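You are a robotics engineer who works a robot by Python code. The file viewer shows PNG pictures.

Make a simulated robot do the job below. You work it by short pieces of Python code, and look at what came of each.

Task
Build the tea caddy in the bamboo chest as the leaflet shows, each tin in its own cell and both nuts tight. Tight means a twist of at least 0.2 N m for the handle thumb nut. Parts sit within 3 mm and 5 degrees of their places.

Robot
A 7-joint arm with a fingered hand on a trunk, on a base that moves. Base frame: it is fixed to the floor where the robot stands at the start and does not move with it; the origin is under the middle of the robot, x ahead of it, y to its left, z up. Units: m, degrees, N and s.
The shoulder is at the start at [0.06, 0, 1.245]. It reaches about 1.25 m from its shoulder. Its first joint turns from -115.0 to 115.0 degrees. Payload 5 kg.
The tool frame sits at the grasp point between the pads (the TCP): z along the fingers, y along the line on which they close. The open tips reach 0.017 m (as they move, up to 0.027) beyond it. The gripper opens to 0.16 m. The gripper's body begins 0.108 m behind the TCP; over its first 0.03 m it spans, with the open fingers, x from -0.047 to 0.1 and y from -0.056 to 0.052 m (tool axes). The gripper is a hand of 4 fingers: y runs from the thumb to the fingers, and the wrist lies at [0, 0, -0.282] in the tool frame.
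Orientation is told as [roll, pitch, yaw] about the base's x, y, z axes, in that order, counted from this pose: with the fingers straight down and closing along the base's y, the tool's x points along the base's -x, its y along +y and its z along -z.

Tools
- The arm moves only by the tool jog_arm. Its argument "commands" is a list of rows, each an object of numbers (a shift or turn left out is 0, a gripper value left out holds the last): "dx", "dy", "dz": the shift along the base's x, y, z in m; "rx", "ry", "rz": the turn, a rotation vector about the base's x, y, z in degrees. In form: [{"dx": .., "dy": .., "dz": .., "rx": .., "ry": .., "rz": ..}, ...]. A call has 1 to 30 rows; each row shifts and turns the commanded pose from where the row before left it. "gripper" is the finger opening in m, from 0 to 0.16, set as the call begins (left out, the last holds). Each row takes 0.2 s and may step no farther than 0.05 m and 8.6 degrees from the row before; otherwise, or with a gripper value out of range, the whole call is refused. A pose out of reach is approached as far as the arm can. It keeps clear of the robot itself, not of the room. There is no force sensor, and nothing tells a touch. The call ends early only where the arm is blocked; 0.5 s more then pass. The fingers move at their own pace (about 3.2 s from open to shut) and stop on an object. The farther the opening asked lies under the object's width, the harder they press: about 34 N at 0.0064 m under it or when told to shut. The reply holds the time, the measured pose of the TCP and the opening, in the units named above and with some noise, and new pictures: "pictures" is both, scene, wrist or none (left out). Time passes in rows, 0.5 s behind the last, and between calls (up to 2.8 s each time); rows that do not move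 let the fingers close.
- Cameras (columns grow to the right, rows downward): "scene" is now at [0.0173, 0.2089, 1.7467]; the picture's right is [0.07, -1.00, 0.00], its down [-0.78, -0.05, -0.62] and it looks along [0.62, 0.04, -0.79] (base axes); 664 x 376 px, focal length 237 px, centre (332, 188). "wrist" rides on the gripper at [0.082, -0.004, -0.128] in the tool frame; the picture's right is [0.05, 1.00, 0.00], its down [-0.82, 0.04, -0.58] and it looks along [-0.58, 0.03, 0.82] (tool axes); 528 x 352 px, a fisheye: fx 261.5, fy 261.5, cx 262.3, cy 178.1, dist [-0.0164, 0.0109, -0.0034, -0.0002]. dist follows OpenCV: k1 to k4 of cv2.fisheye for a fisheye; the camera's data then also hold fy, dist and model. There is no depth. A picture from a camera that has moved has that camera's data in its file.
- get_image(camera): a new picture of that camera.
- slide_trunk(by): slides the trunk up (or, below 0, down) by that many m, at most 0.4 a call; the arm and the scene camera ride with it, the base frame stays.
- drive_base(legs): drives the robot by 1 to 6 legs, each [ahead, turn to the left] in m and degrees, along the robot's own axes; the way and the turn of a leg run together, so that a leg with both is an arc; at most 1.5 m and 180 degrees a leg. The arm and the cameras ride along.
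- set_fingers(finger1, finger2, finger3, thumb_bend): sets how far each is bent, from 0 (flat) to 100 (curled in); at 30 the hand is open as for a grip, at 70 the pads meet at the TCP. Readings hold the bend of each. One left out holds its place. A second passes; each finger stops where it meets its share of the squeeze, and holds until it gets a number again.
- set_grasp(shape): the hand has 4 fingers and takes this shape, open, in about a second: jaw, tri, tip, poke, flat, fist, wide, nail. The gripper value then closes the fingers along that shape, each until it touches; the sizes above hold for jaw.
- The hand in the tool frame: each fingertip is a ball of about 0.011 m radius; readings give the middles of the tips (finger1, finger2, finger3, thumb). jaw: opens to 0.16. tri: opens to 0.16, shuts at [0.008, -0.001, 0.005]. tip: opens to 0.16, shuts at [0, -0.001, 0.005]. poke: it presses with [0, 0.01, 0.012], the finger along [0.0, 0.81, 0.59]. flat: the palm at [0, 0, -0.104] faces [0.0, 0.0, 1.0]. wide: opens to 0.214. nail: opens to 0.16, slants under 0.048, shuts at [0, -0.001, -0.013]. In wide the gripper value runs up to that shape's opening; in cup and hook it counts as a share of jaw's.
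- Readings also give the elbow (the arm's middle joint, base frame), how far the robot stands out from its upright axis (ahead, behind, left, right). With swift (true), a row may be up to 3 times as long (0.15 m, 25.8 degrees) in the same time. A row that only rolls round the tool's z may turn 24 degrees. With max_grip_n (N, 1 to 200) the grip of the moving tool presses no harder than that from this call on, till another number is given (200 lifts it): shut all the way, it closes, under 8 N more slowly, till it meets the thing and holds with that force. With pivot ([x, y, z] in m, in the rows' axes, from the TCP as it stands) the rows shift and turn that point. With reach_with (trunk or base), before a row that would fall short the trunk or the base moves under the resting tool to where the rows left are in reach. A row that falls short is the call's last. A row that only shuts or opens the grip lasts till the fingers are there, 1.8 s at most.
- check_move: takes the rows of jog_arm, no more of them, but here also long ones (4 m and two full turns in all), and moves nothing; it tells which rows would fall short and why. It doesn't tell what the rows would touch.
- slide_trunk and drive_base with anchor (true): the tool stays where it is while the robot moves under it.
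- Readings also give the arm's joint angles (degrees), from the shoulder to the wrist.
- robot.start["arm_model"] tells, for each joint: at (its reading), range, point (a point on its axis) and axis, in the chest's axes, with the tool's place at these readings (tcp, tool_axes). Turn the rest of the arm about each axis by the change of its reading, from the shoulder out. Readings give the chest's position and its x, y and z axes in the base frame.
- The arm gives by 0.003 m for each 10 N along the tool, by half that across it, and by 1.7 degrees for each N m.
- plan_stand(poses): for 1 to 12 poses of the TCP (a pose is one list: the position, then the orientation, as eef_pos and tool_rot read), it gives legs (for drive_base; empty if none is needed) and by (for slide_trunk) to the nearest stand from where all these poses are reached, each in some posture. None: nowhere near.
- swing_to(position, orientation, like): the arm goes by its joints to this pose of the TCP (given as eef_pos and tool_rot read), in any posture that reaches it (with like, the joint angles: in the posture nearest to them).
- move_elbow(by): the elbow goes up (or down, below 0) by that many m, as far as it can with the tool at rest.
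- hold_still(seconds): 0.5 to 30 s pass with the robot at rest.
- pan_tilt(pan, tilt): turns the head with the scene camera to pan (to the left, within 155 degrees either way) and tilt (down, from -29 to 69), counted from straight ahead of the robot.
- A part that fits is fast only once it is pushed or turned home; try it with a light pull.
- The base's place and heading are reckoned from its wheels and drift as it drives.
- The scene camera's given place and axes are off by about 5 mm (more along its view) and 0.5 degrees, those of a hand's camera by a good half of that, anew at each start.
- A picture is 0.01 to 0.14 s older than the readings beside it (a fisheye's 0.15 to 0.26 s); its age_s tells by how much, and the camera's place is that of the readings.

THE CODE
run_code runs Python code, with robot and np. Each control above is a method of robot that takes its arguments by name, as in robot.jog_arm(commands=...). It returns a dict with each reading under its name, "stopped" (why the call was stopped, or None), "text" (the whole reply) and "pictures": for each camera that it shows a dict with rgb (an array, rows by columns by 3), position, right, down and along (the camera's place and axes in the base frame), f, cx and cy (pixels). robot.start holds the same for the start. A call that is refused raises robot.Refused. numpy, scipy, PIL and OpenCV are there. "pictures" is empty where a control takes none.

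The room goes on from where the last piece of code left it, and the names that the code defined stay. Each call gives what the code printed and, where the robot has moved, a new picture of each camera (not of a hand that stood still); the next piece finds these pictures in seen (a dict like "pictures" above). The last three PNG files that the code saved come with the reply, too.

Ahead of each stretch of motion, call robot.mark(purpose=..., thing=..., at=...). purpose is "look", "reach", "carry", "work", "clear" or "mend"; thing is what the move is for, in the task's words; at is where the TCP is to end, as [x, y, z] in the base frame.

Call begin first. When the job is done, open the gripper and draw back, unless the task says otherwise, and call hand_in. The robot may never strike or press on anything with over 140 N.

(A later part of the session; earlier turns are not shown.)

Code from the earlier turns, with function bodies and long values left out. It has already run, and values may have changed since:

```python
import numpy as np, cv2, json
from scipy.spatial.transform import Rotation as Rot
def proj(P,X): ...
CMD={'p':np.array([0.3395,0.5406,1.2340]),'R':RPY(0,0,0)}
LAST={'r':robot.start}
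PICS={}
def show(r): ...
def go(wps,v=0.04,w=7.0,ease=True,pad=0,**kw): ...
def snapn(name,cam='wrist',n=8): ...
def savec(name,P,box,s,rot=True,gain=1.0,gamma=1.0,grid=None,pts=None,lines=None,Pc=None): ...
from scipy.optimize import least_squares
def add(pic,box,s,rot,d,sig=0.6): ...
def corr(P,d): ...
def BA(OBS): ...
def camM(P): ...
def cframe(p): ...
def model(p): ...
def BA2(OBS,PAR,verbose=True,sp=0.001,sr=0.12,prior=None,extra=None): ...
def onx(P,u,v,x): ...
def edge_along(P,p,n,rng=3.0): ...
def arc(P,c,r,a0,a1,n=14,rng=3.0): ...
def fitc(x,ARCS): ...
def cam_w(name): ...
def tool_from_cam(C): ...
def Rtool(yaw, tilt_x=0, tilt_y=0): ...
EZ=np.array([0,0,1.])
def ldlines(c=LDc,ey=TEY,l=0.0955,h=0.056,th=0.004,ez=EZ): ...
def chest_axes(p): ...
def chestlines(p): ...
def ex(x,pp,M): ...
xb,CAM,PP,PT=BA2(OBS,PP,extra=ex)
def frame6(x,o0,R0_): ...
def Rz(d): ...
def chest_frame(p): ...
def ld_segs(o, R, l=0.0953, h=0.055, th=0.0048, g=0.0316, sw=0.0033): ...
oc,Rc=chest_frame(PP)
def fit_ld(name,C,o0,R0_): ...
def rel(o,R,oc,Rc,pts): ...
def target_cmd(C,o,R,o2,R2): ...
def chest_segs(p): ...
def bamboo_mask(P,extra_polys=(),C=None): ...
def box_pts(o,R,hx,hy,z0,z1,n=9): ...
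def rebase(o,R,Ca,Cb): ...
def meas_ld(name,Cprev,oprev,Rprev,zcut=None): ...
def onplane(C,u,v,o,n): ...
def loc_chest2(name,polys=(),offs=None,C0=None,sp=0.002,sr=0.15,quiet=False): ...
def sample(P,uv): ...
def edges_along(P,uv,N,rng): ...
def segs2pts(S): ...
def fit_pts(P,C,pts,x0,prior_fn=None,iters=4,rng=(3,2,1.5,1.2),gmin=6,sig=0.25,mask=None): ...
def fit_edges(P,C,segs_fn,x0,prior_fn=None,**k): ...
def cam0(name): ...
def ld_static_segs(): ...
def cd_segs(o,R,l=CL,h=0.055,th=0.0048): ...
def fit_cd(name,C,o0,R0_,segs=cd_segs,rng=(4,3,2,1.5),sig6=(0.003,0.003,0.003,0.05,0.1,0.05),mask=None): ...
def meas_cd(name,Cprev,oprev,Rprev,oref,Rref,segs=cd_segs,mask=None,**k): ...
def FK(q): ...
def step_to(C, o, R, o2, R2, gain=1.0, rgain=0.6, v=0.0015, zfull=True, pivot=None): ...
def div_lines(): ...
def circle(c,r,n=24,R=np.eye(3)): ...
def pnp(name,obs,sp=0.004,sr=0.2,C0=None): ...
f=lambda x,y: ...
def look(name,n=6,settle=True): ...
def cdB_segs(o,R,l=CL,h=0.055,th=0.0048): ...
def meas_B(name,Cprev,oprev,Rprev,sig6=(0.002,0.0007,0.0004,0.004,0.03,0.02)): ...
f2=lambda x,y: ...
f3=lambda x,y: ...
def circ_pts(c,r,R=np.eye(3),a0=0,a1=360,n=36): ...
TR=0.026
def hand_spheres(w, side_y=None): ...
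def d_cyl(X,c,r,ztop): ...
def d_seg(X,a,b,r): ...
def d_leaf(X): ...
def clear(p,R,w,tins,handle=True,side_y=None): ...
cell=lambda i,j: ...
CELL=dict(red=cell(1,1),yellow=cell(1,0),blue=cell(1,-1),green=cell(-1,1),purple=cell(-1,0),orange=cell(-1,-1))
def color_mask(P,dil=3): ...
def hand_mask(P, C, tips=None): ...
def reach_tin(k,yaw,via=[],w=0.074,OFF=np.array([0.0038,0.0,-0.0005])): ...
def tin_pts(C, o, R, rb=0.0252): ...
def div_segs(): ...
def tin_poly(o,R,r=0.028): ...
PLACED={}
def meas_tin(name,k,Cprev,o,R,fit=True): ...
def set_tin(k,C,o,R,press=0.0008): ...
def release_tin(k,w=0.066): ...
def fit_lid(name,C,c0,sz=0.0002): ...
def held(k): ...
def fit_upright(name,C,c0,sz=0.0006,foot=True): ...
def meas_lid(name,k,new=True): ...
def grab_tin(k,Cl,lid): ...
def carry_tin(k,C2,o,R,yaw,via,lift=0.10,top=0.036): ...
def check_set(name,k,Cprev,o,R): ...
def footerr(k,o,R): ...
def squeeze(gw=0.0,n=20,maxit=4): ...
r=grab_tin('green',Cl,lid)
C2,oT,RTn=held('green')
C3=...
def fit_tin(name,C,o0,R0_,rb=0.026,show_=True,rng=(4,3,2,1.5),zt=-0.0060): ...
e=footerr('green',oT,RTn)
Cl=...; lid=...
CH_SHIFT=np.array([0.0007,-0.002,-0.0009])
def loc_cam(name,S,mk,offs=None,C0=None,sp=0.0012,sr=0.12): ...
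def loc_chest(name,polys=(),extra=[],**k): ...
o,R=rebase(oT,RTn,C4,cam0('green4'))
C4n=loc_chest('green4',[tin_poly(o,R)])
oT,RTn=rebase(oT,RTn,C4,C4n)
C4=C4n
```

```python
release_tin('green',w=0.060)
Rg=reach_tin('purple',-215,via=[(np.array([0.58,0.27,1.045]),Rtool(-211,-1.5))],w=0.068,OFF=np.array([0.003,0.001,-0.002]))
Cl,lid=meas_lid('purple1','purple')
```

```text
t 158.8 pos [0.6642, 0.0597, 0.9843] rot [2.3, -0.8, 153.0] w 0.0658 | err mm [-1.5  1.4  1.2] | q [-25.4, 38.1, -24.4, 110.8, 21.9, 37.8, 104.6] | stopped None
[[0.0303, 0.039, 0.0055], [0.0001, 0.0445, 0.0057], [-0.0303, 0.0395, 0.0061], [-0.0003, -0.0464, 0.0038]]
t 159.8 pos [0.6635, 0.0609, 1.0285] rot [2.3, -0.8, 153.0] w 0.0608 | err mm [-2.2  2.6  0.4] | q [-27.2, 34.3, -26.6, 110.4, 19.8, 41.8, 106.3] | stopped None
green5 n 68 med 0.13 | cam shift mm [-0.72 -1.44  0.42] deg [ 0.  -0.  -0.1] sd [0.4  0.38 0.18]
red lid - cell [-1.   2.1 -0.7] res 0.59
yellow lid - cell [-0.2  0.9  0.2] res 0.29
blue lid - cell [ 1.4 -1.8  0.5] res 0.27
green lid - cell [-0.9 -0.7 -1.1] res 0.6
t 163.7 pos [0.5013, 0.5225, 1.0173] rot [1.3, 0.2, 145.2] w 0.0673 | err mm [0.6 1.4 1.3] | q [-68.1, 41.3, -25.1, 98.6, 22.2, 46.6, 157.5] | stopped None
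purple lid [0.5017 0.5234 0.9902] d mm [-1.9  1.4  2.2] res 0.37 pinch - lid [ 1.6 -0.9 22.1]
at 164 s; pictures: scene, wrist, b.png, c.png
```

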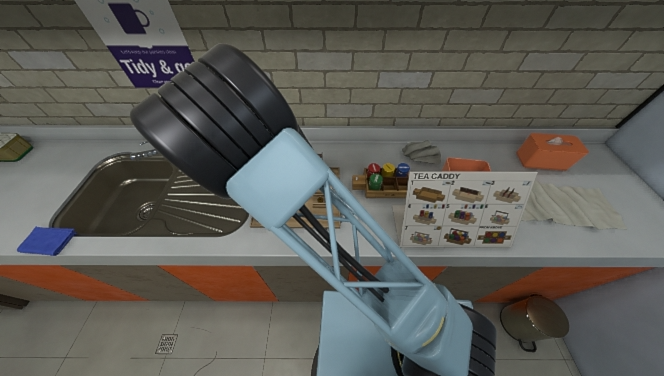

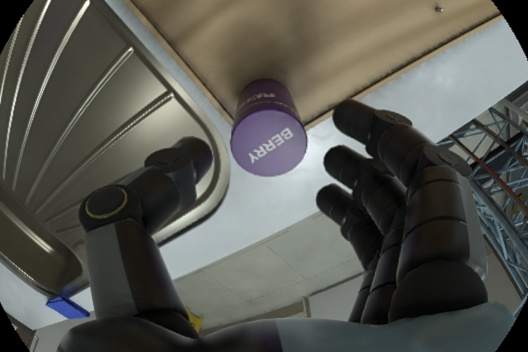

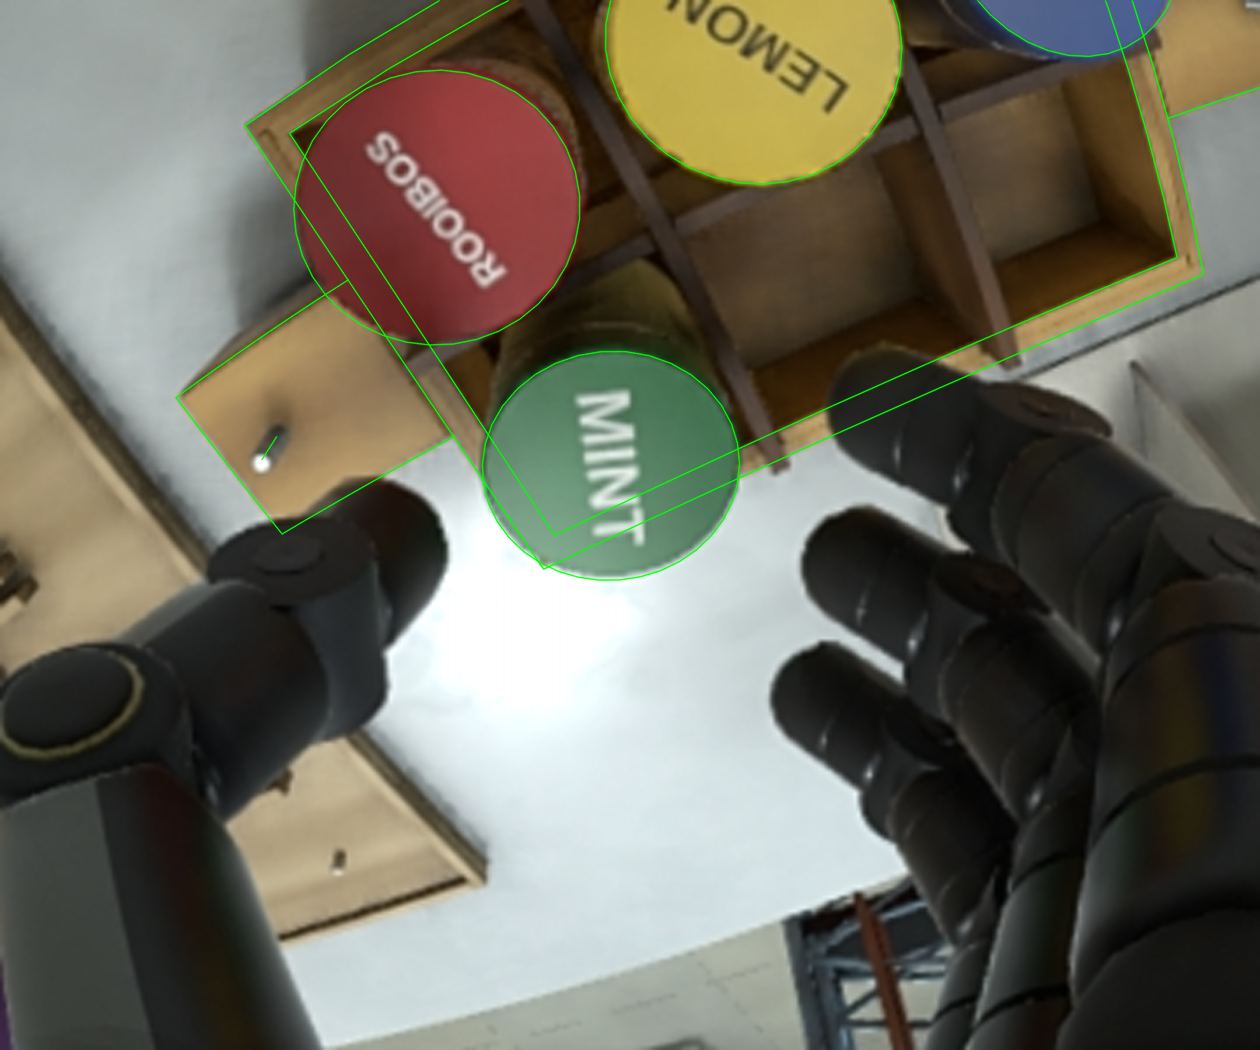

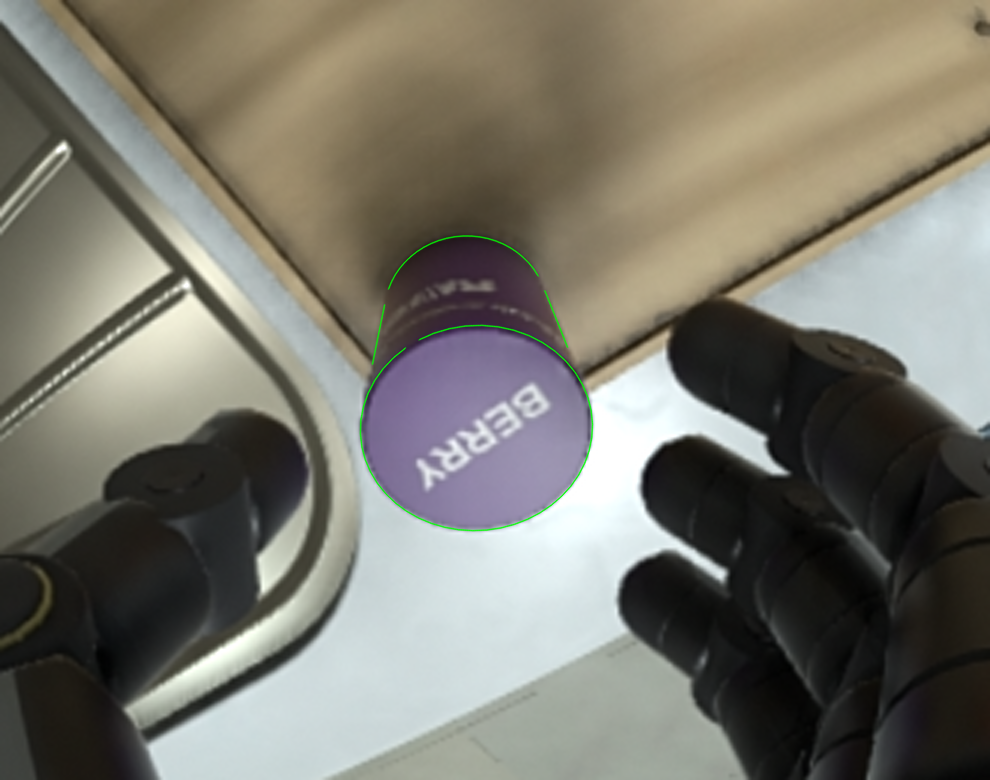

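```python
r=grab_tin('purple',Cl,lid)
C2,oT,RTn=held('purple')
if r['width']<0.038 and r['fingertips'][1][1]>0.03:
    C3,oT,RTn=carry_tin('purple',C2,oT,RTn,-221.5,[(0.60,0.25,1.088,0.5)],lift=0.10,top=0.04)
```

```text
t 165.5 pos [0.4974, 0.5242, 0.9844] rot [1.3, 0.1, 145.2] w 0.0673 | err mm [-1.7  2.1  1.5] | q [-67.5, 43.7, -23.9, 99.0, 23.5, 43.8, 156.6] | stopped None
t 168.5 pos [0.4975, 0.5242, 0.9841] rot [1.3, 0.1, 145.2] w 0.0358 | err mm [-1.6  2.1  1.2] | q [-67.5, 43.7, -23.9, 99.0, 23.5, 43.7, 156.6] | stopped None
[[0.0298, 0.0176, 0.0055], [0.0007, 0.0326, 0.0061], [-0.0308, 0.0114, 0.0062], [-0.0007, -0.0361, 0.0023]]
tin fit d [ 0.6  2.3 -0. ] n 57 med 0.13 dr [0.08 0.01] axis tilt deg [-0.6  -0.23]
lid in tool [-0.0008 -0.0019 -0.006 ]
t 169.7 pos [0.4969, 0.5237, 1.0134] rot [1.3, 0.1, 145.2] w 0.0352 | err mm [-2.2  1.6  0.5] | q [-68.3, 41.5, -25.0, 98.8, 22.5, 46.1, 157.4] | stopped None
t 174.1 pos [0.667, -0.0042, 1.0492] rot [1.5, 0.0, 138.8] w 0.0351 | err mm [0.4 1.5 2. ] | q [-24.9, 33.4, -31.6, 110.8, 23.0, 43.3, 111.4] | stopped None
[[0.0298, 0.0176, 0.0055], [0.0007, 0.0326, 0.0061], [-0.0301, 0.0104, 0.0069], [-0.0007, -0.0361, 0.0023]]
purple3 n 50 med 0.14 | cam shift mm [-0.18 -1.22 -1.68] deg [ 0.09 -0.02  0.1 ] sd [0.44 0.45 0.29]
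tin fit d [-0.5 -0.6  0.1] n 57 med 0.14 dr [0.47 0.02] axis tilt deg [-1.05 -0.61]
lid - cell [-2.1 -1.9 63.6] foot - cell [-0.5 -1.1 63.6]
at 175 s; pictures: scene, wrist, a.png
```

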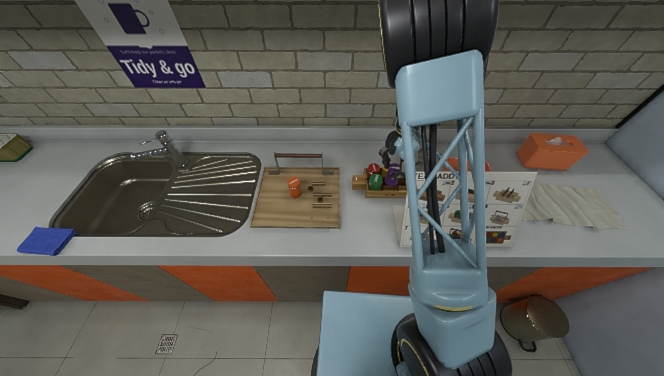

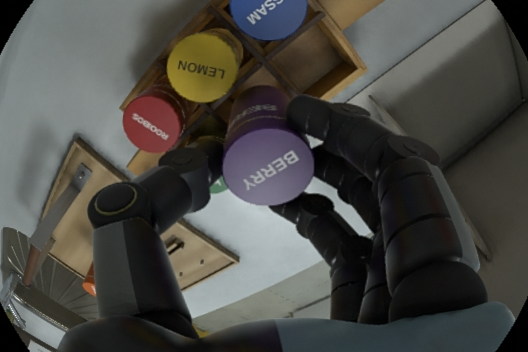

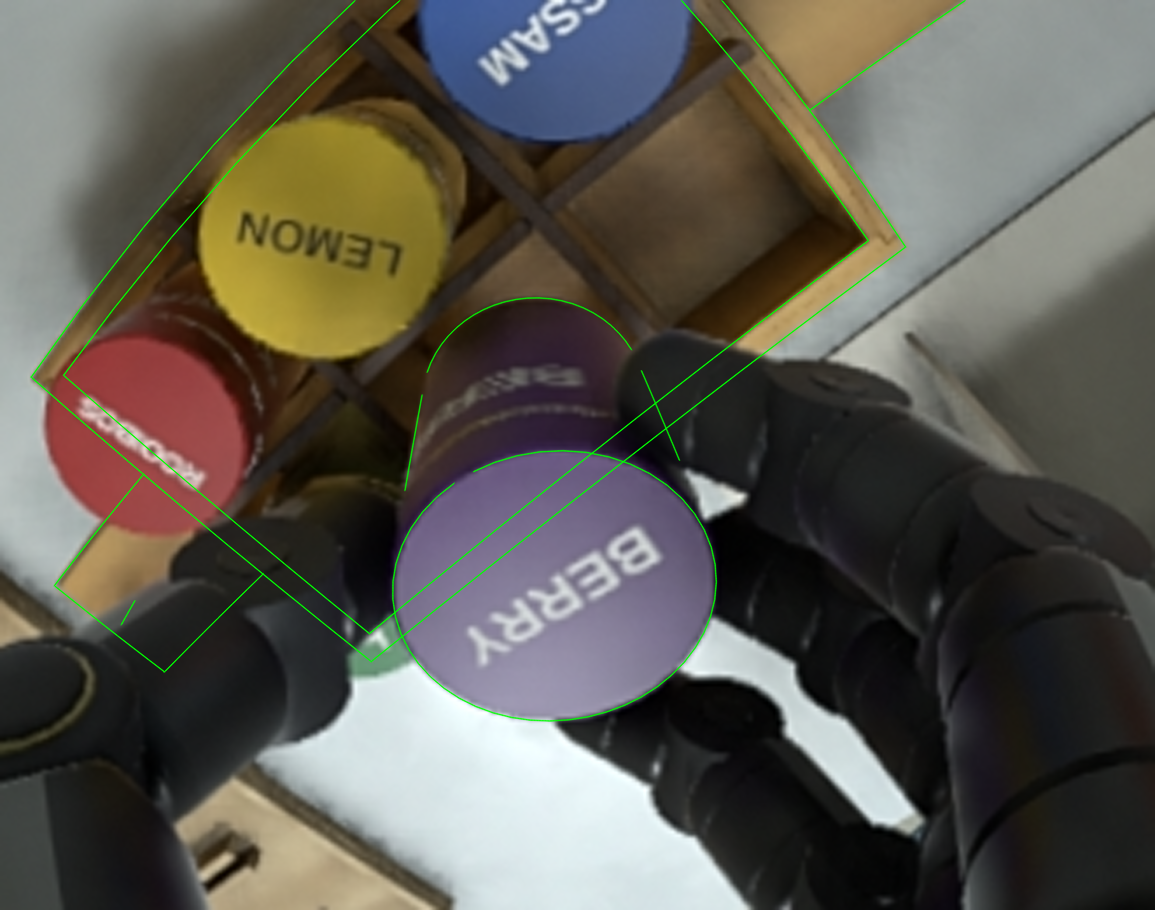

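```python
set_tin('purple',C3,oT,RTn,press=0.0012)
C4,oT,RTn=check_set('purple4','purple',C3,oT,RTn)
e=footerr('purple',oT,RTn)
if np.hypot(*e[:2])<0.0016 and e[2]<0.002:
    release_tin('purple',w=0.057)
    Rg=reach_tin('orange',-205,via=[(np.array([0.645,0.2,1.05]),Rtool(-213,-1.5))],w=0.068,OFF=np.array([0.003,0.001,-0.002]))
    Cl,lid=meas_lid('orange1','orange')
```

```text
t 175.3 pos [0.6683, -0.0019, 1.0443] rot [2.5, -0.3, 138.8] w 0.0344 | err mm [-0.1  2.   2. ] | q [-25.3, 34.4, -31.8, 110.0, 22.7, 43.9, 112.1] | stopped None
t 177.0 pos [0.6686, -0.003, 0.9835] rot [2.4, -0.2, 138.8] w 0.0344 | err mm [0.2 0.9 1. ] | q [-22.7, 39.2, -28.5, 110.8, 26.3, 38.3, 109.4] | stopped None
purple4 n 35 med 0.12 | cam shift mm [-0.48 -0.08 -0.57] deg [0.04 0.02 0.05] sd [0.34 0.37 0.32]
purple held: lid - cell [-0.4  0.  -2. ] foot [ 0.1  0.1 -2. ]
t 182.6 pos [0.6686, -0.0025, 0.9839] rot [2.0, -0.2, 138.8] w 0.0641 | err mm [0.2 1.4 1.4] | q [-22.6, 39.1, -28.4, 110.9, 26.4, 38.2, 109.3] | stopped None
[[0.03, 0.0395, 0.0061], [-0.0003, 0.0384, 0.0054], [-0.0304, 0.0399, 0.0059], [-0.0003, -0.0495, 0.0051]]
t 184.0 pos [0.667, -0.0028, 1.0277] rot [2.5, -0.1, 138.8] w 0.0595 | err mm [-1.4  1.1  0.2] | q [-24.8, 35.6, -31.1, 110.4, 23.7, 42.4, 111.4] | stopped None
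purple5 n 47 med 0.14 | cam shift mm [-0.45 -0.98 -0.23] deg [0.01 0.02 0.03] sd [0.4  0.43 0.29]
red lid - cell [ 2.9  4.1 -0.3] res 0.48
yellow lid - cell [-0.6  1.5 -0.5] res 0.42
blue lid - cell [ 1.4 -1.2  0.3] res 0.4
green lid - cell [ 0.4 -0.1 -0.1] res 0.49
purple lid - cell [-0.6 -0.7 -1.3] res 0.62
t 187.4 pos [0.6253, 0.4019, 1.0165] rot [1.6, 0.2, 155.0] w 0.0677 | err mm [-0.5  3.5  0.5] | q [-53.6, 42.1, -25.2, 97.0, 21.6, 47.3, 133.9] | stopped None
orange lid [0.6275 0.4021 0.9901] d mm [-1.2  2.8  2.1] res 0.42 pinch - lid [-0.7 -2.1 20.1]
at 188 s; pictures: scene, wrist, a.png, b.png, c.png
```

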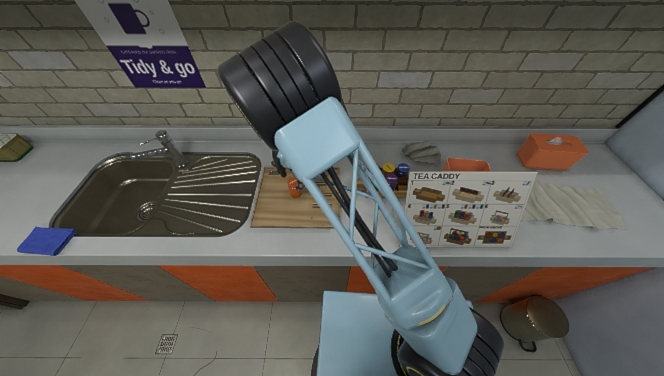

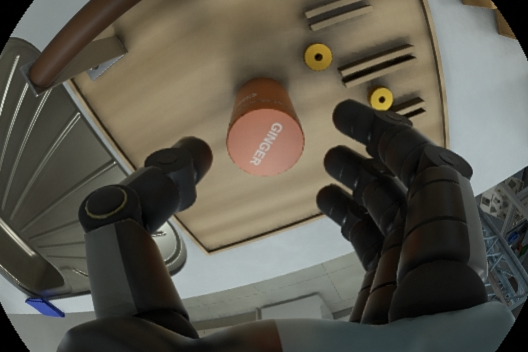

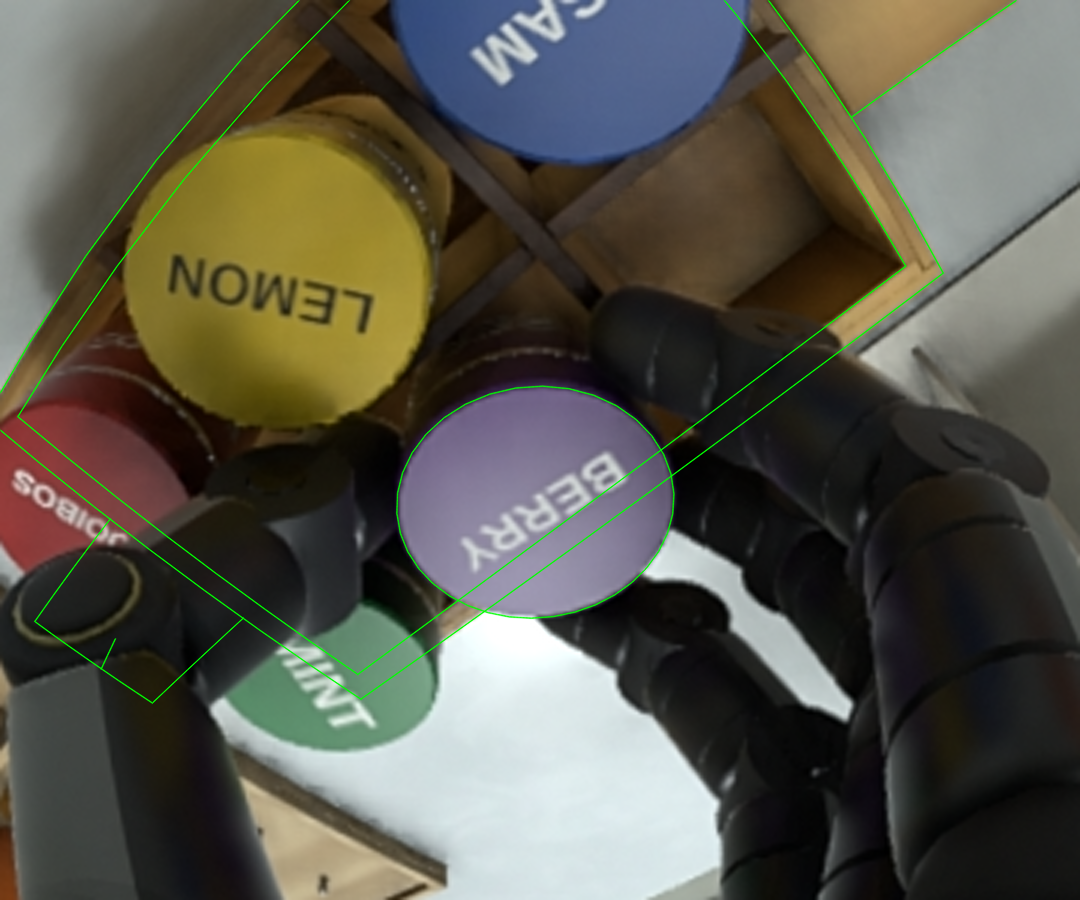

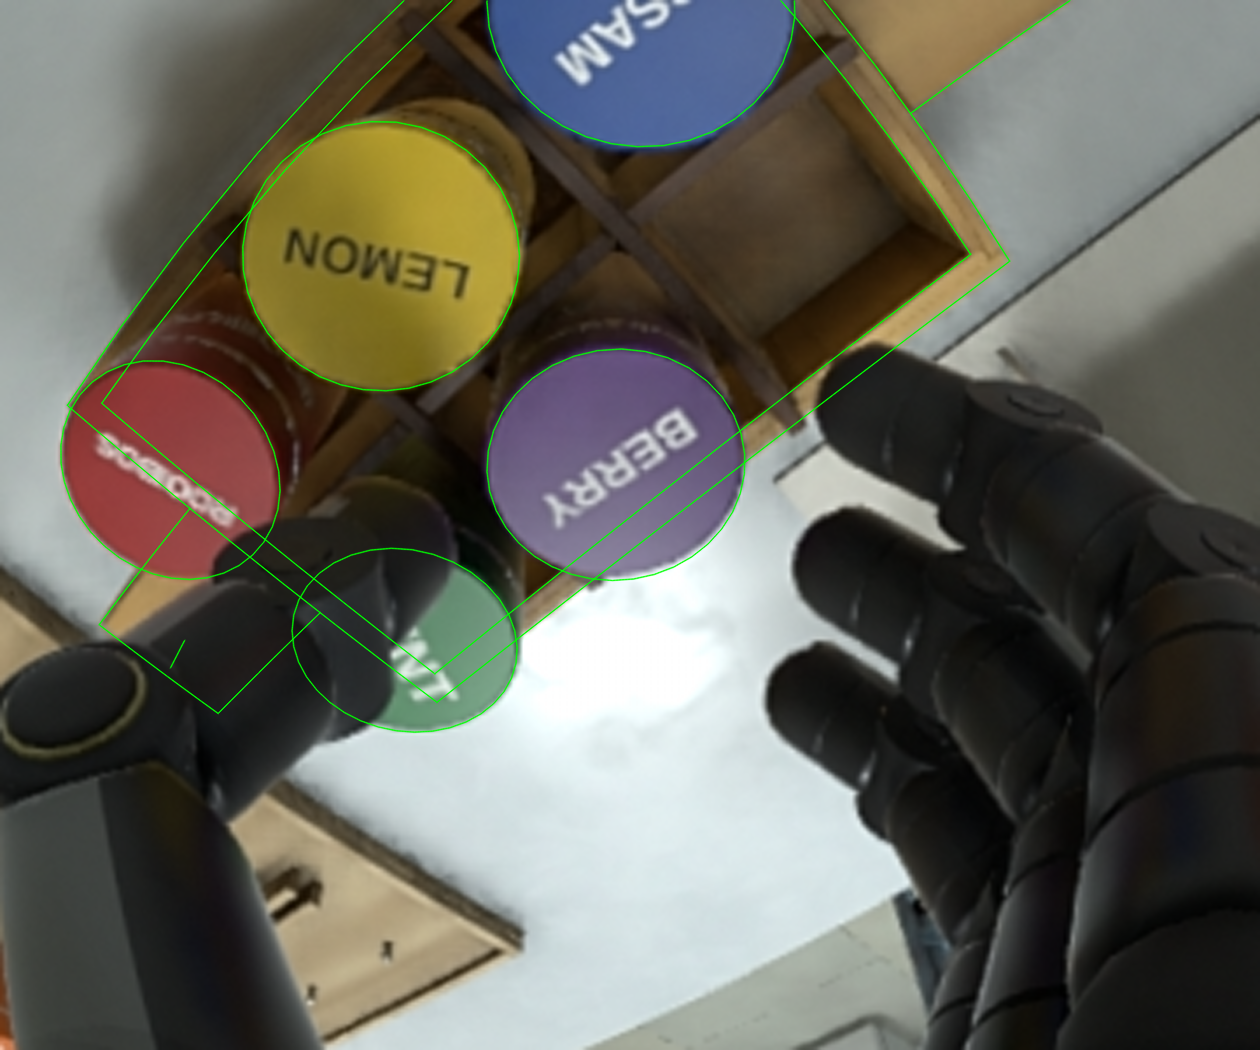

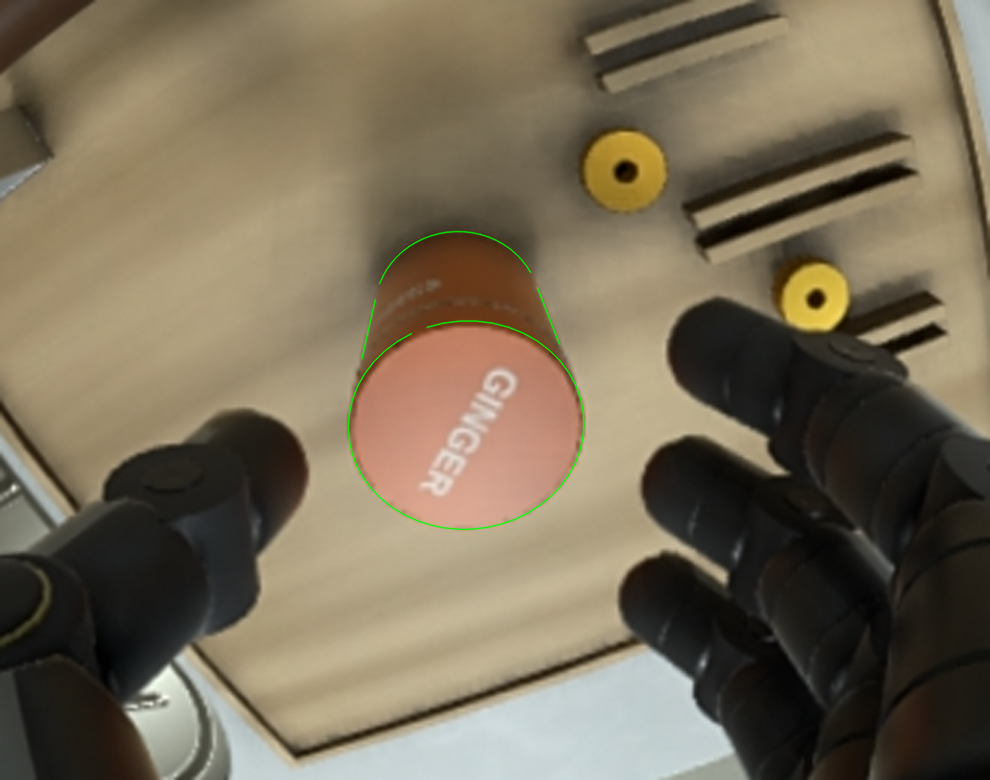

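```python
for n in ('green4','green5','purple3','purple4','purple5'):
    out=[]
    for q in ('red','yellow','blue','green'):
        if q=='green' and n=='green4': continue
        c0=CELL[q].copy();c0[2]=0.990
        if q=='red' and n=='purple5': c0+=Rc@np.array([0.0025,0.003,0])
        c,sc=fit_lid(n,CAM[n],c0,sz=0.00005);out.append((q,np.round(Rc.T@(c-CELL[q])*1000,1)[:2].tolist(),round(sc,2)))
    print(n,out)
```

```text
green4 [('red', [0.1, 0.7], np.float64(0.66)), ('yellow', [0.4, 0.3], np.float64(0.63)), ('blue', [1.1, -0.2], np.float64(0.24))]
green5 [('red', [-0.3, 0.7], np.float64(0.6)), ('yellow', [0.1, 1.0], np.float64(0.35)), ('blue', [1.5, -1.6], np.float64(0.28)), ('green', [-0.2, -0.9], np.float64(0.75))]
purple3 [('red', [-1.1, 1.4], np.float64(0.77)), ('yellow', [-0.5, 1.0], np.float64(0.54)), ('blue', [1.6, -1.3], np.float64(0.39)), ('green', [1.8, 2.6], np.float64(0.41))]
purple4 [('red', [-1.2, 2.1], np.float64(0.58)), ('yellow', [-0.6, 1.1], np.float64(0.64)), ('blue', [1.7, -0.6], np.float64(0.45)), ('green', [1.6, -1.7], np.float64(0.4))]
purple5 [('red', [3.1, 4.4], np.float64(0.74)), ('yellow', [-0.5, 0.9], np.float64(0.58)), ('blue', [1.4, -1.2], np.float64(0.43)), ('green', [1.1, -0.8], np.float64(0.52))]
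at 188 s; pictures: none, as the robot has not moved
```

```python
PLACED['red']=CELL['red']+Rc@np.array([0.003,0.0035,0.001])
r=grab_tin('orange',Cl,lid)
C2,oT,RTn=held('orange')
print(clear(CELL['orange']+0.1*EZ,Rtool(-221.5),0.06,{},False),clear(CELL['orange']+0.06*EZ,Rtool(-221.5),0.06,{},False))
if r['width']<0.038 and r['fingertips'][1][1]>0.03:
    C3,oT,RTn=carry_tin('orange',C2,oT,RTn,-221.5,[(0.655,0.17,1.088,0.6)],lift=0.09,top=0.04)
```

```text
t 188.9 pos [0.6249, 0.4033, 0.9863] rot [1.5, 0.2, 155.0] w 0.0677 | err mm [-1.6  2.8  1.4] | q [-53.0, 44.5, -24.1, 97.1, 22.8, 44.7, 133.2] | stopped None
t 192.4 pos [0.6257, 0.4026, 0.9855] rot [1.5, 0.1, 154.9] w 0.034 | err mm [-0.8  2.1  0.6] | q [-52.9, 44.5, -24.2, 97.1, 22.8, 44.7, 133.2] | stopped None
[[0.0297, 0.0187, 0.0061], [-0.0003, 0.0337, 0.0063], [-0.0296, 0.0099, 0.0064], [-0.0004, -0.0346, 0.004]]
tin fit d [ 1.1  0.1 -0.2] n 57 med 0.24 dr [-0.29 -0.3 ] axis tilt deg [-1.05 -0.68]
lid in tool [ 0.0009 -0.0002 -0.0058]
(39, 'leaf') (49, 'leaf')
t 193.7 pos [0.6263, 0.4011, 1.0164] rot [1.5, 0.2, 155.0] w 0.0341 | err mm [-0.2  0.6  1.5] | q [-53.6, 42.3, -25.2, 96.9, 21.8, 47.2, 133.9] | stopped None
t 197.7 pos [0.6712, -0.0641, 1.0495] rot [1.3, 0.1, 138.7] w 0.034 | err mm [0.9 2.2 2.1] | q [-19.9, 34.0, -32.6, 110.1, 24.2, 43.6, 105.2] | stopped None
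[[0.0303, 0.0173, 0.0063], [-0.0003, 0.0337, 0.0063], [-0.0296, 0.0099, 0.0064], [-0.0004, -0.0346, 0.004]]
orange3 n 36 med 0.15 | cam shift mm [-1.33 -0.95 -0.4 ] deg [-0.07  0.07  0.07] sd [0.46 0.45 0.45]
tin fit d [ 0.3 -0.2  0.2] n 57 med 0.12 dr [ 0.22 -0.64] axis tilt deg [-1.21 -0.75]
lid - cell [-1.4 -0.3 64. ] foot - cell [ 0.4  0.7 64. ]
at 198 s; pictures: scene, wrist, a.png
```

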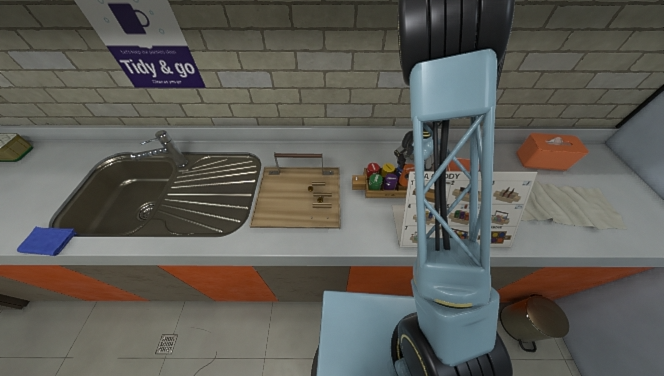

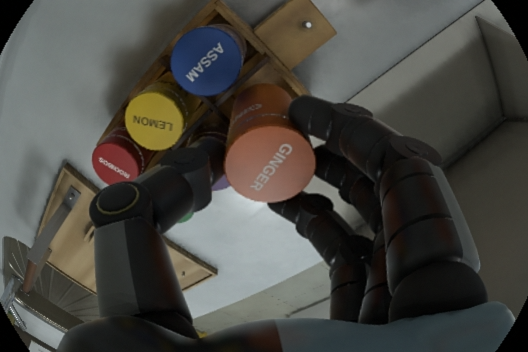

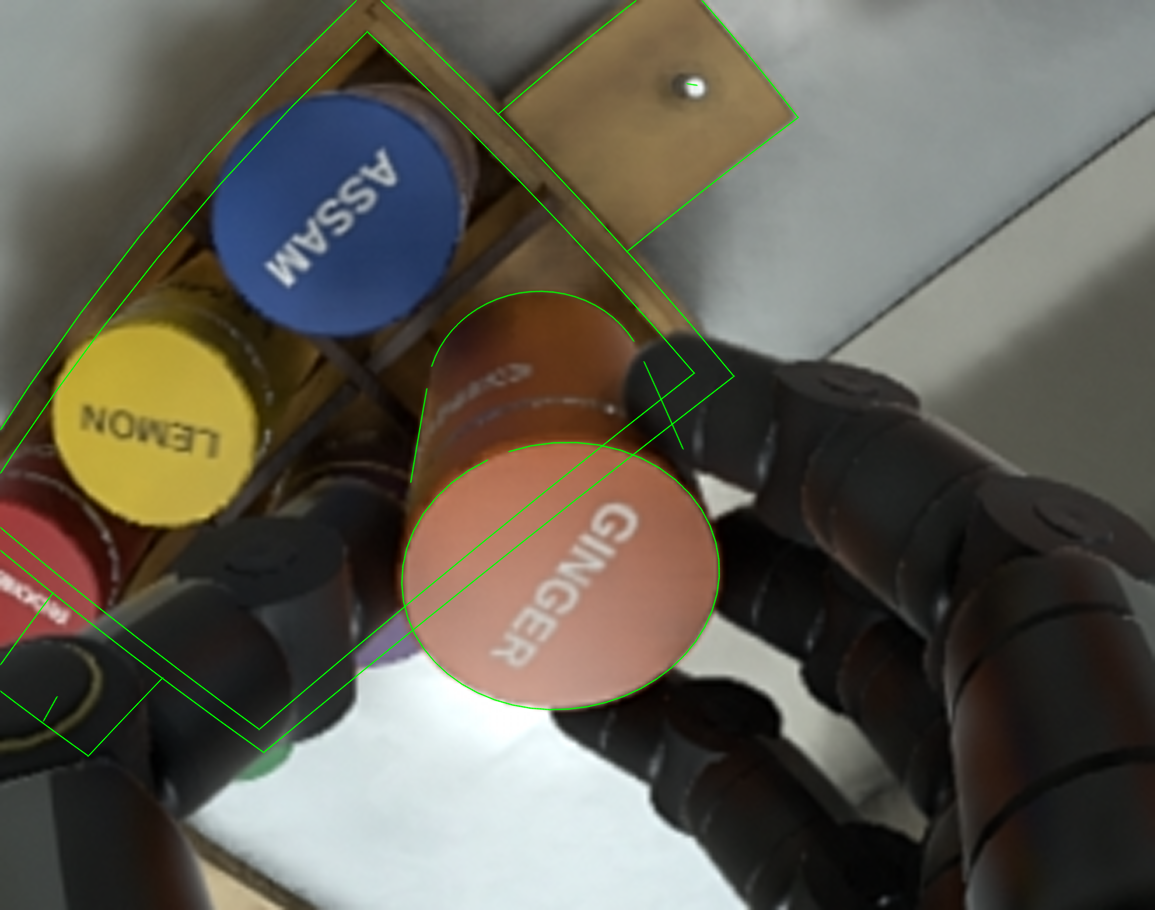

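```python
set_tin('orange',C3,oT,RTn,press=0.0008)
C4,oT,RTn=check_set('orange4','orange',C3,oT,RTn)
e=footerr('orange',oT,RTn);print(LAST['r']['bend'])
if np.hypot(*e[:2])<0.0016 and e[2]<0.002:
    robot.mark(purpose='clear',thing='orange tin',at=list(map(float,CMD['p']+0.045*EZ)))
    r=robot.set_fingers(finger1=56,finger2=53,finger3=56,thumb_bend=56);show(r);print(r['fingertips'],r['bend'])
    snapn('orange4b',n=2)
    savec('b.png',PICS['orange4b'],(90,0,450,300),3,rot=False,gain=1.3)
```

```text
t 199.1 pos [0.6716, -0.0648, 1.0439] rot [2.9, -0.6, 138.8] w 0.034 | err mm [0.1 1.3 1.5] | q [-20.2, 35.3, -32.9, 108.8, 23.5, 45.0, 106.0] | stopped None
t 200.7 pos [0.6708, -0.0656, 0.9854] rot [2.8, -0.5, 138.8] w 0.034 | err mm [-0.7  0.5  2.8] | q [-17.9, 39.9, -29.8, 109.7, 26.8, 39.5, 103.5] | stopped None
orange4 n 34 med 0.24 | cam shift mm [-0.94 -1.23  0.03] deg [-0.09  0.07  0.07] sd [0.35 0.33 0.27]
orange held: lid - cell [-0.3 -1.   0.1] foot [-0.6 -0.8  0.1]
[66.0, 58.0, 70.0, 58.0]
t 202.4 pos [0.6707, -0.064, 0.9849] rot [2.8, -0.7, 138.7] w 0.0684 | err mm [-0.8  2.1  2.3] | q [-17.8, 40.0, -29.7, 109.6, 26.9, 39.5, 103.5] | stopped None
[[0.0302, 0.0382, 0.0064], [-0.0003, 0.0448, 0.0057], [-0.0299, 0.0311, 0.0053], [-0.0005, -0.0404, 0.0044]] [56.0, 53.0, 60.0, 56.0]
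at 203 s; pictures: scene, wrist, a.png, b.png
```

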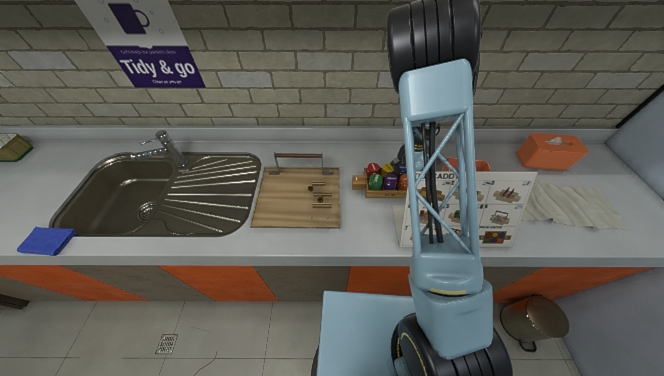

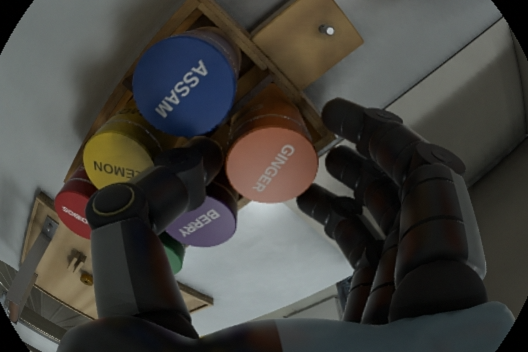

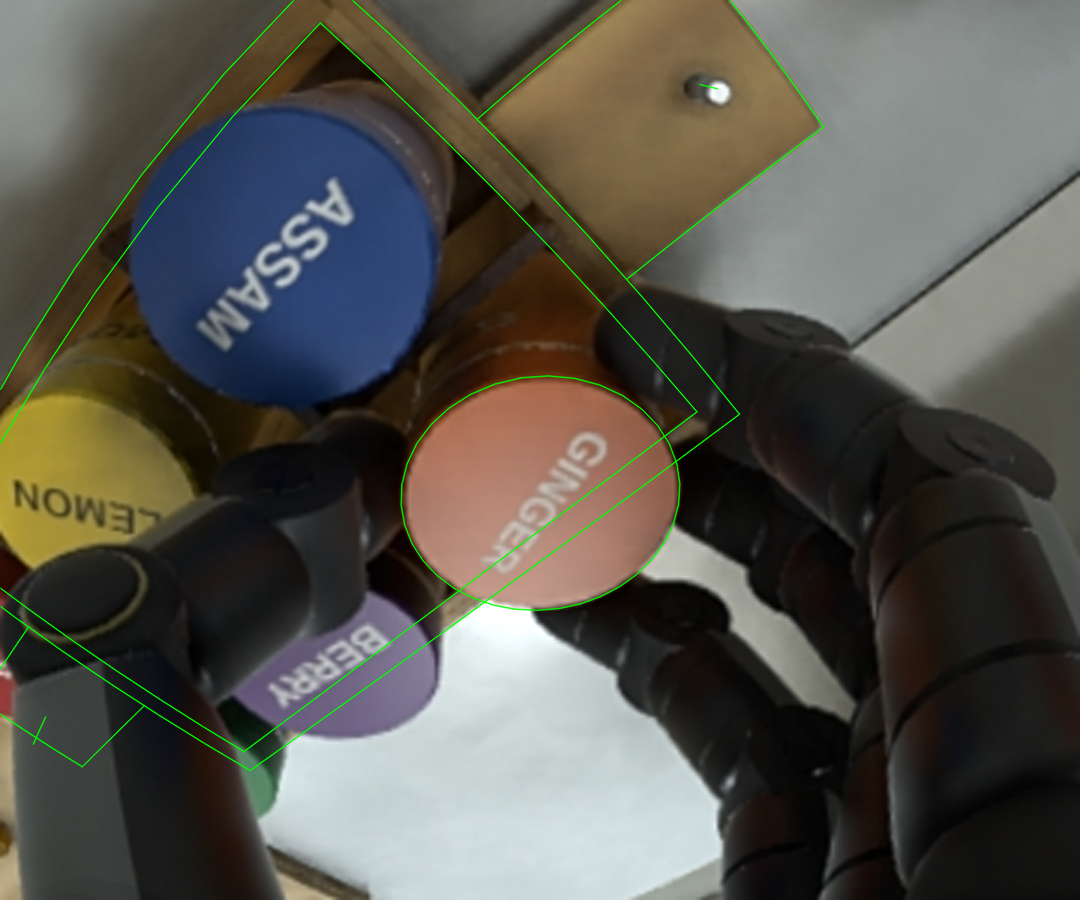

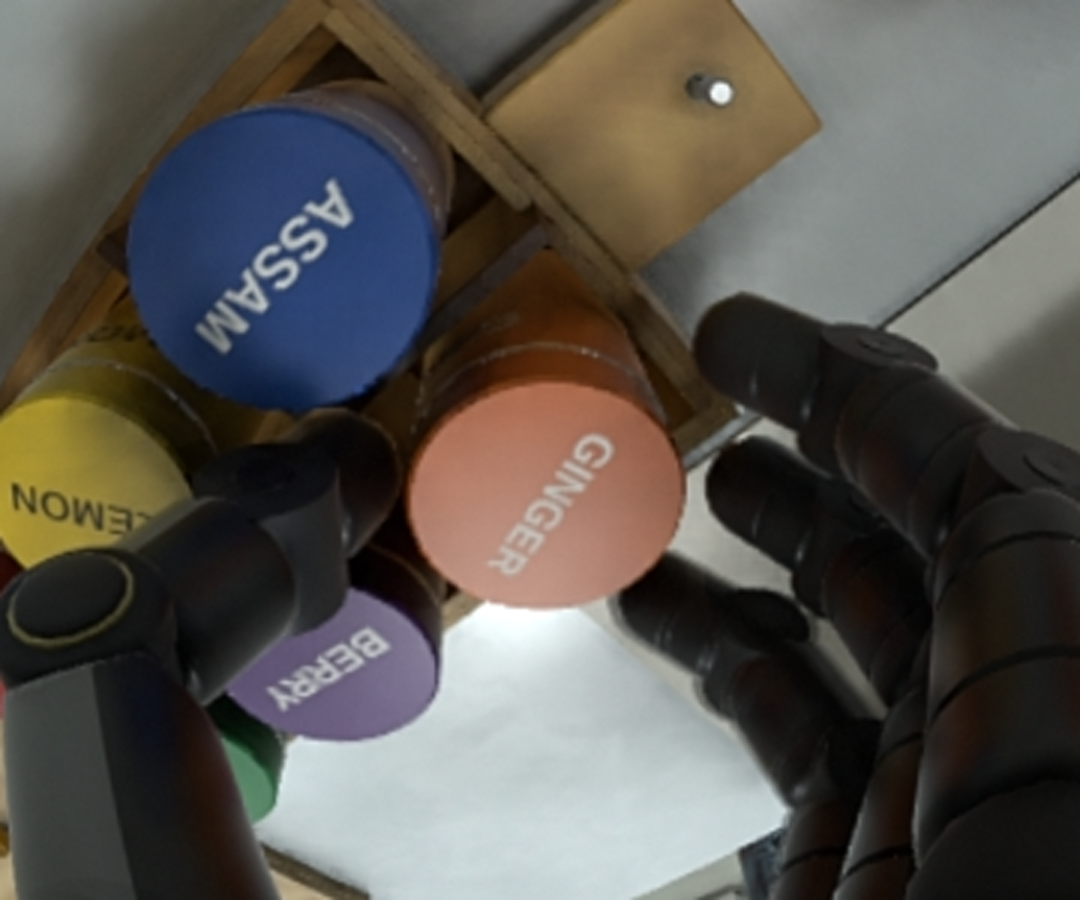

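```python
PLACED['orange']=CELL['orange'].copy()
for q in PLACED: PLACED[q][2]=0.990
go([(CMD['p']+0.055*EZ,None)],v=0.018)
def all_lids(name,zs=(0.990,),which=None):
    C=CAM[name];res={}
    for q in (which or PLACED):
        for z in zs:
            c0=PLACED[q].copy();c0[2]=z
            uv=proj(C,c0)
            if not(0<uv[0]<528 and -20<uv[1]<300): continue
            mk=hand_mask(PICS[name],C);n=int(mk(proj(C,circ_pts(c0,TR,n=60)[0])).sum())
            if n<22: continue
            c,sc=fit_lid(name,C,c0,sz=0.00005);res[q]=c
            print(q,z,np.round(Rc.T@(c-CELL[q])*1000,1)[:2],'n',n,'res',round(sc,2))
    return res
look('orange5');C=loc_chest('orange5');res=all_lids('orange5')
savec('a.png',PICS['orange5'],(60,0,420,260),4,rot=False,gain=1.3,lines=[circle(c,TR,36) for c in res.values()]+chestlines(PP),Pc=C)
```

```text
t 203.9 pos [0.6718, -0.0642, 1.0384] rot [2.8, -0.6, 138.7] w 0.0694 | err mm [0.3 1.9 0.8] | q [-20.1, 35.8, -32.7, 108.9, 23.9, 44.5, 105.7] | stopped None
orange5 n 36 med 0.25 | cam shift mm [-0.18 -1.29  0.56] deg [-0.09  0.03 -0.  ] sd [0.43 0.43 0.39]
red 0.99 [2.5 4.2] n 40 res 0.55
yellow 0.99 [-1.   2.3] n 53 res 0.54
blue 0.99 [ 1.  -0.5] n 60 res 0.49
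purple 0.99 [ 1.8 -0.5] n 24 res 0.5
orange 0.99 [-1.2 -1.4] n 60 res 0.69
at 204 s; pictures: scene, wrist, a.png
```

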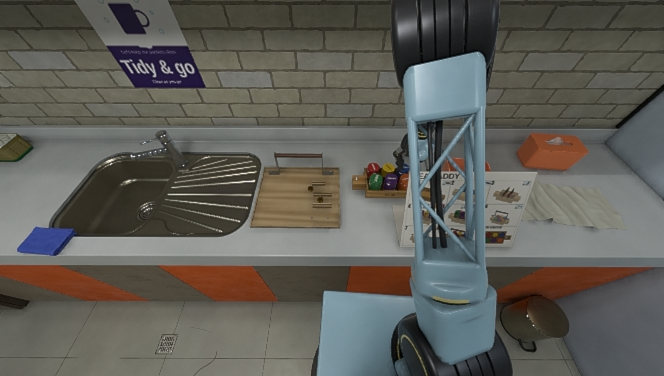

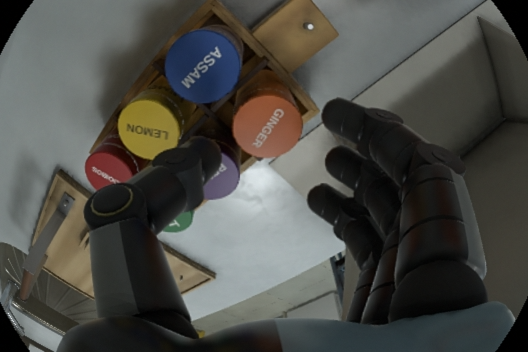

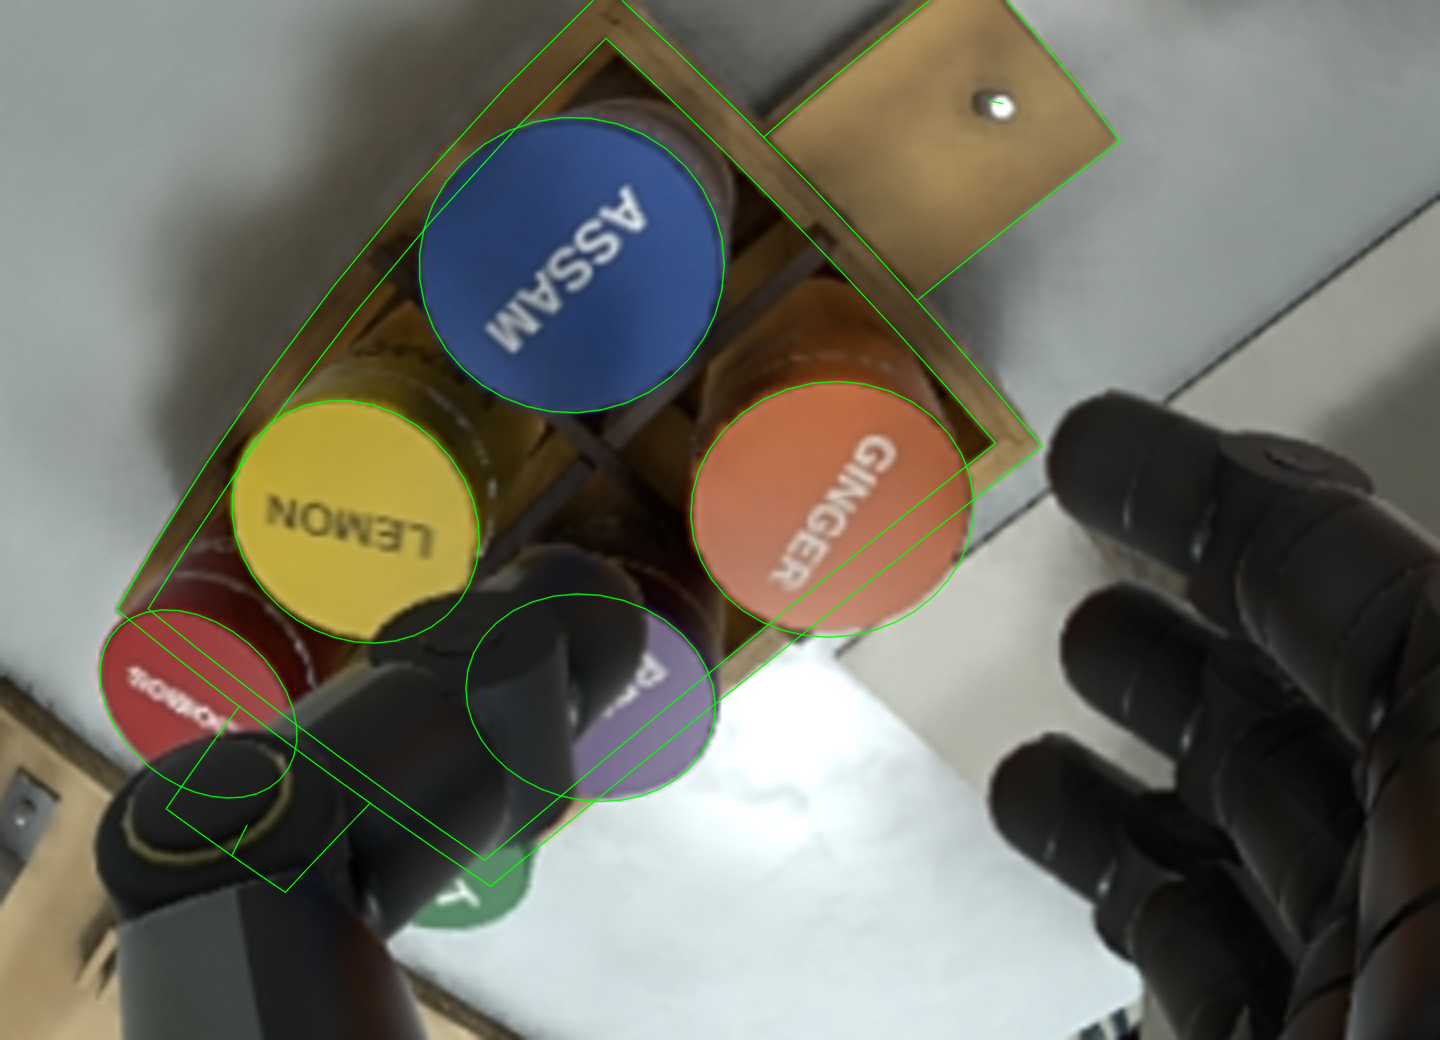

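```python
def joint_lids(views,init,zfix=None):
    # views: {pic:[tin keys]} ; init: {key:xyz}
    keys=list(init);x=np.r_[np.concatenate([init[k][:2] for k in keys]),0.9905,0.0261]
    def cen(x,k): i=keys.index(k);return np.array([x[2*i],x[2*i+1],x[-2]])
    for rng in (2.5,1.8,1.5):
        D=[]
        for n,ks in views.items():
            P=PICS[n];C=CAM[n];mk=hand_mask(P,C)
            for k in ks:
                X,T=circ_pts(cen(x,k),x[-1],n=72);uv=proj(C,X);t=proj(C,X+1e-4*T)-uv;t/=np.linalg.norm(t,axis=1)[:,None];N=np.stack([-t[:,1],t[:,0]],1)
                Q,g=edges_along(P,uv,N,rng);ok=(g>8)&mk(uv)&(uv[:,0]>2)&(uv[:,0]<526)&(uv[:,1]>2)
                if n[-1] in '34' and n[:-1] in CELL:   # a tin in the hand hides part of the view
                    pt,Rt=tool_from_cam(C);hull=cv2.convexHull(proj(C,tin_poly(pt+0.006*EZ,np.eye(3),0.029)).astype(np.float32))
                    ok&=np.array([cv2.pointPolygonTest(hull,(float(a),float(b)),False)<0 for a,b in uv])
                D.append((n,k,Q,N,ok))
        def res(x): return [np.sum((proj(CAM[n],circ_pts(cen(x,k),x[-1],n=72)[0])-Q)*N,1)[ok] for n,k,Q,N,ok in D]
        s=least_squares(lambda x:np.concatenate(res(x))/0.4,x,loss='soft_l1',x_scale=1e-3);x=s.x
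    print('z',x[-2].round(4),'r',x[-1].round(5),'med',np.median(np.abs(np.concatenate(res(x)))).round(2))
    for k in keys: print(k,np.round(Rc.T@(cen(x,k)-CELL[k.rstrip('_0123')])*1000,1)[:2],[(n,int(ok.sum())) for n,kk,Q,N,ok in D if kk==k])
    return {k:cen(x,k) for k in keys}
V={'red5':['red0'],'yellow3':['red0'],'yellow5':['red0','yellow'],'blue3':['yellow'],'blue5':['yellow','blue'],'green3':['red0','yellow','blue'],'green5':['red0','yellow','blue','green'],
   'purple3':['red0','yellow','blue'],'purple5':['red','yellow','blue','green','purple'],'orange3':['red','yellow','blue'],'orange5':['red','yellow','blue','purple','orange']}
init={k:PLACED[k].copy() for k in PLACED};init['red0']=CELL['red'].copy()
LID=joint_lids(V,init)
```

```text
z 0.9903 r 0.02543 med 0.38
red [3.2 3.3] [('purple5', 63), ('orange3', 55), ('orange5', 45)]
yellow [-0.4  1.4] [('yellow5', 72), ('blue3', 72), ('blue5', 72), ('green3', 44), ('green5', 44), ('purple3', 72), ('purple5', 72), ('orange3', 72), ('orange5', 65)]
blue [ 1.  -0.7] [('blue5', 72), ('green3', 21), ('green5', 21), ('purple3', 39), ('purple5', 37), ('orange3', 72), ('orange5', 72)]
green [ 0.4 -1.1] [('green5', 72), ('purple5', 31)]
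purple [ 0.9 -1.5] [('purple5', 72), ('orange5', 30)]
orange [-0.7 -1.5] [('orange5', 72)]
red0 [-0.4  1.3] [('red5', 72), ('yellow3', 72), ('yellow5', 72), ('green3', 72), ('green5', 72), ('purple3', 72)]
at 204 s; pictures: none, as the robot has not moved
```

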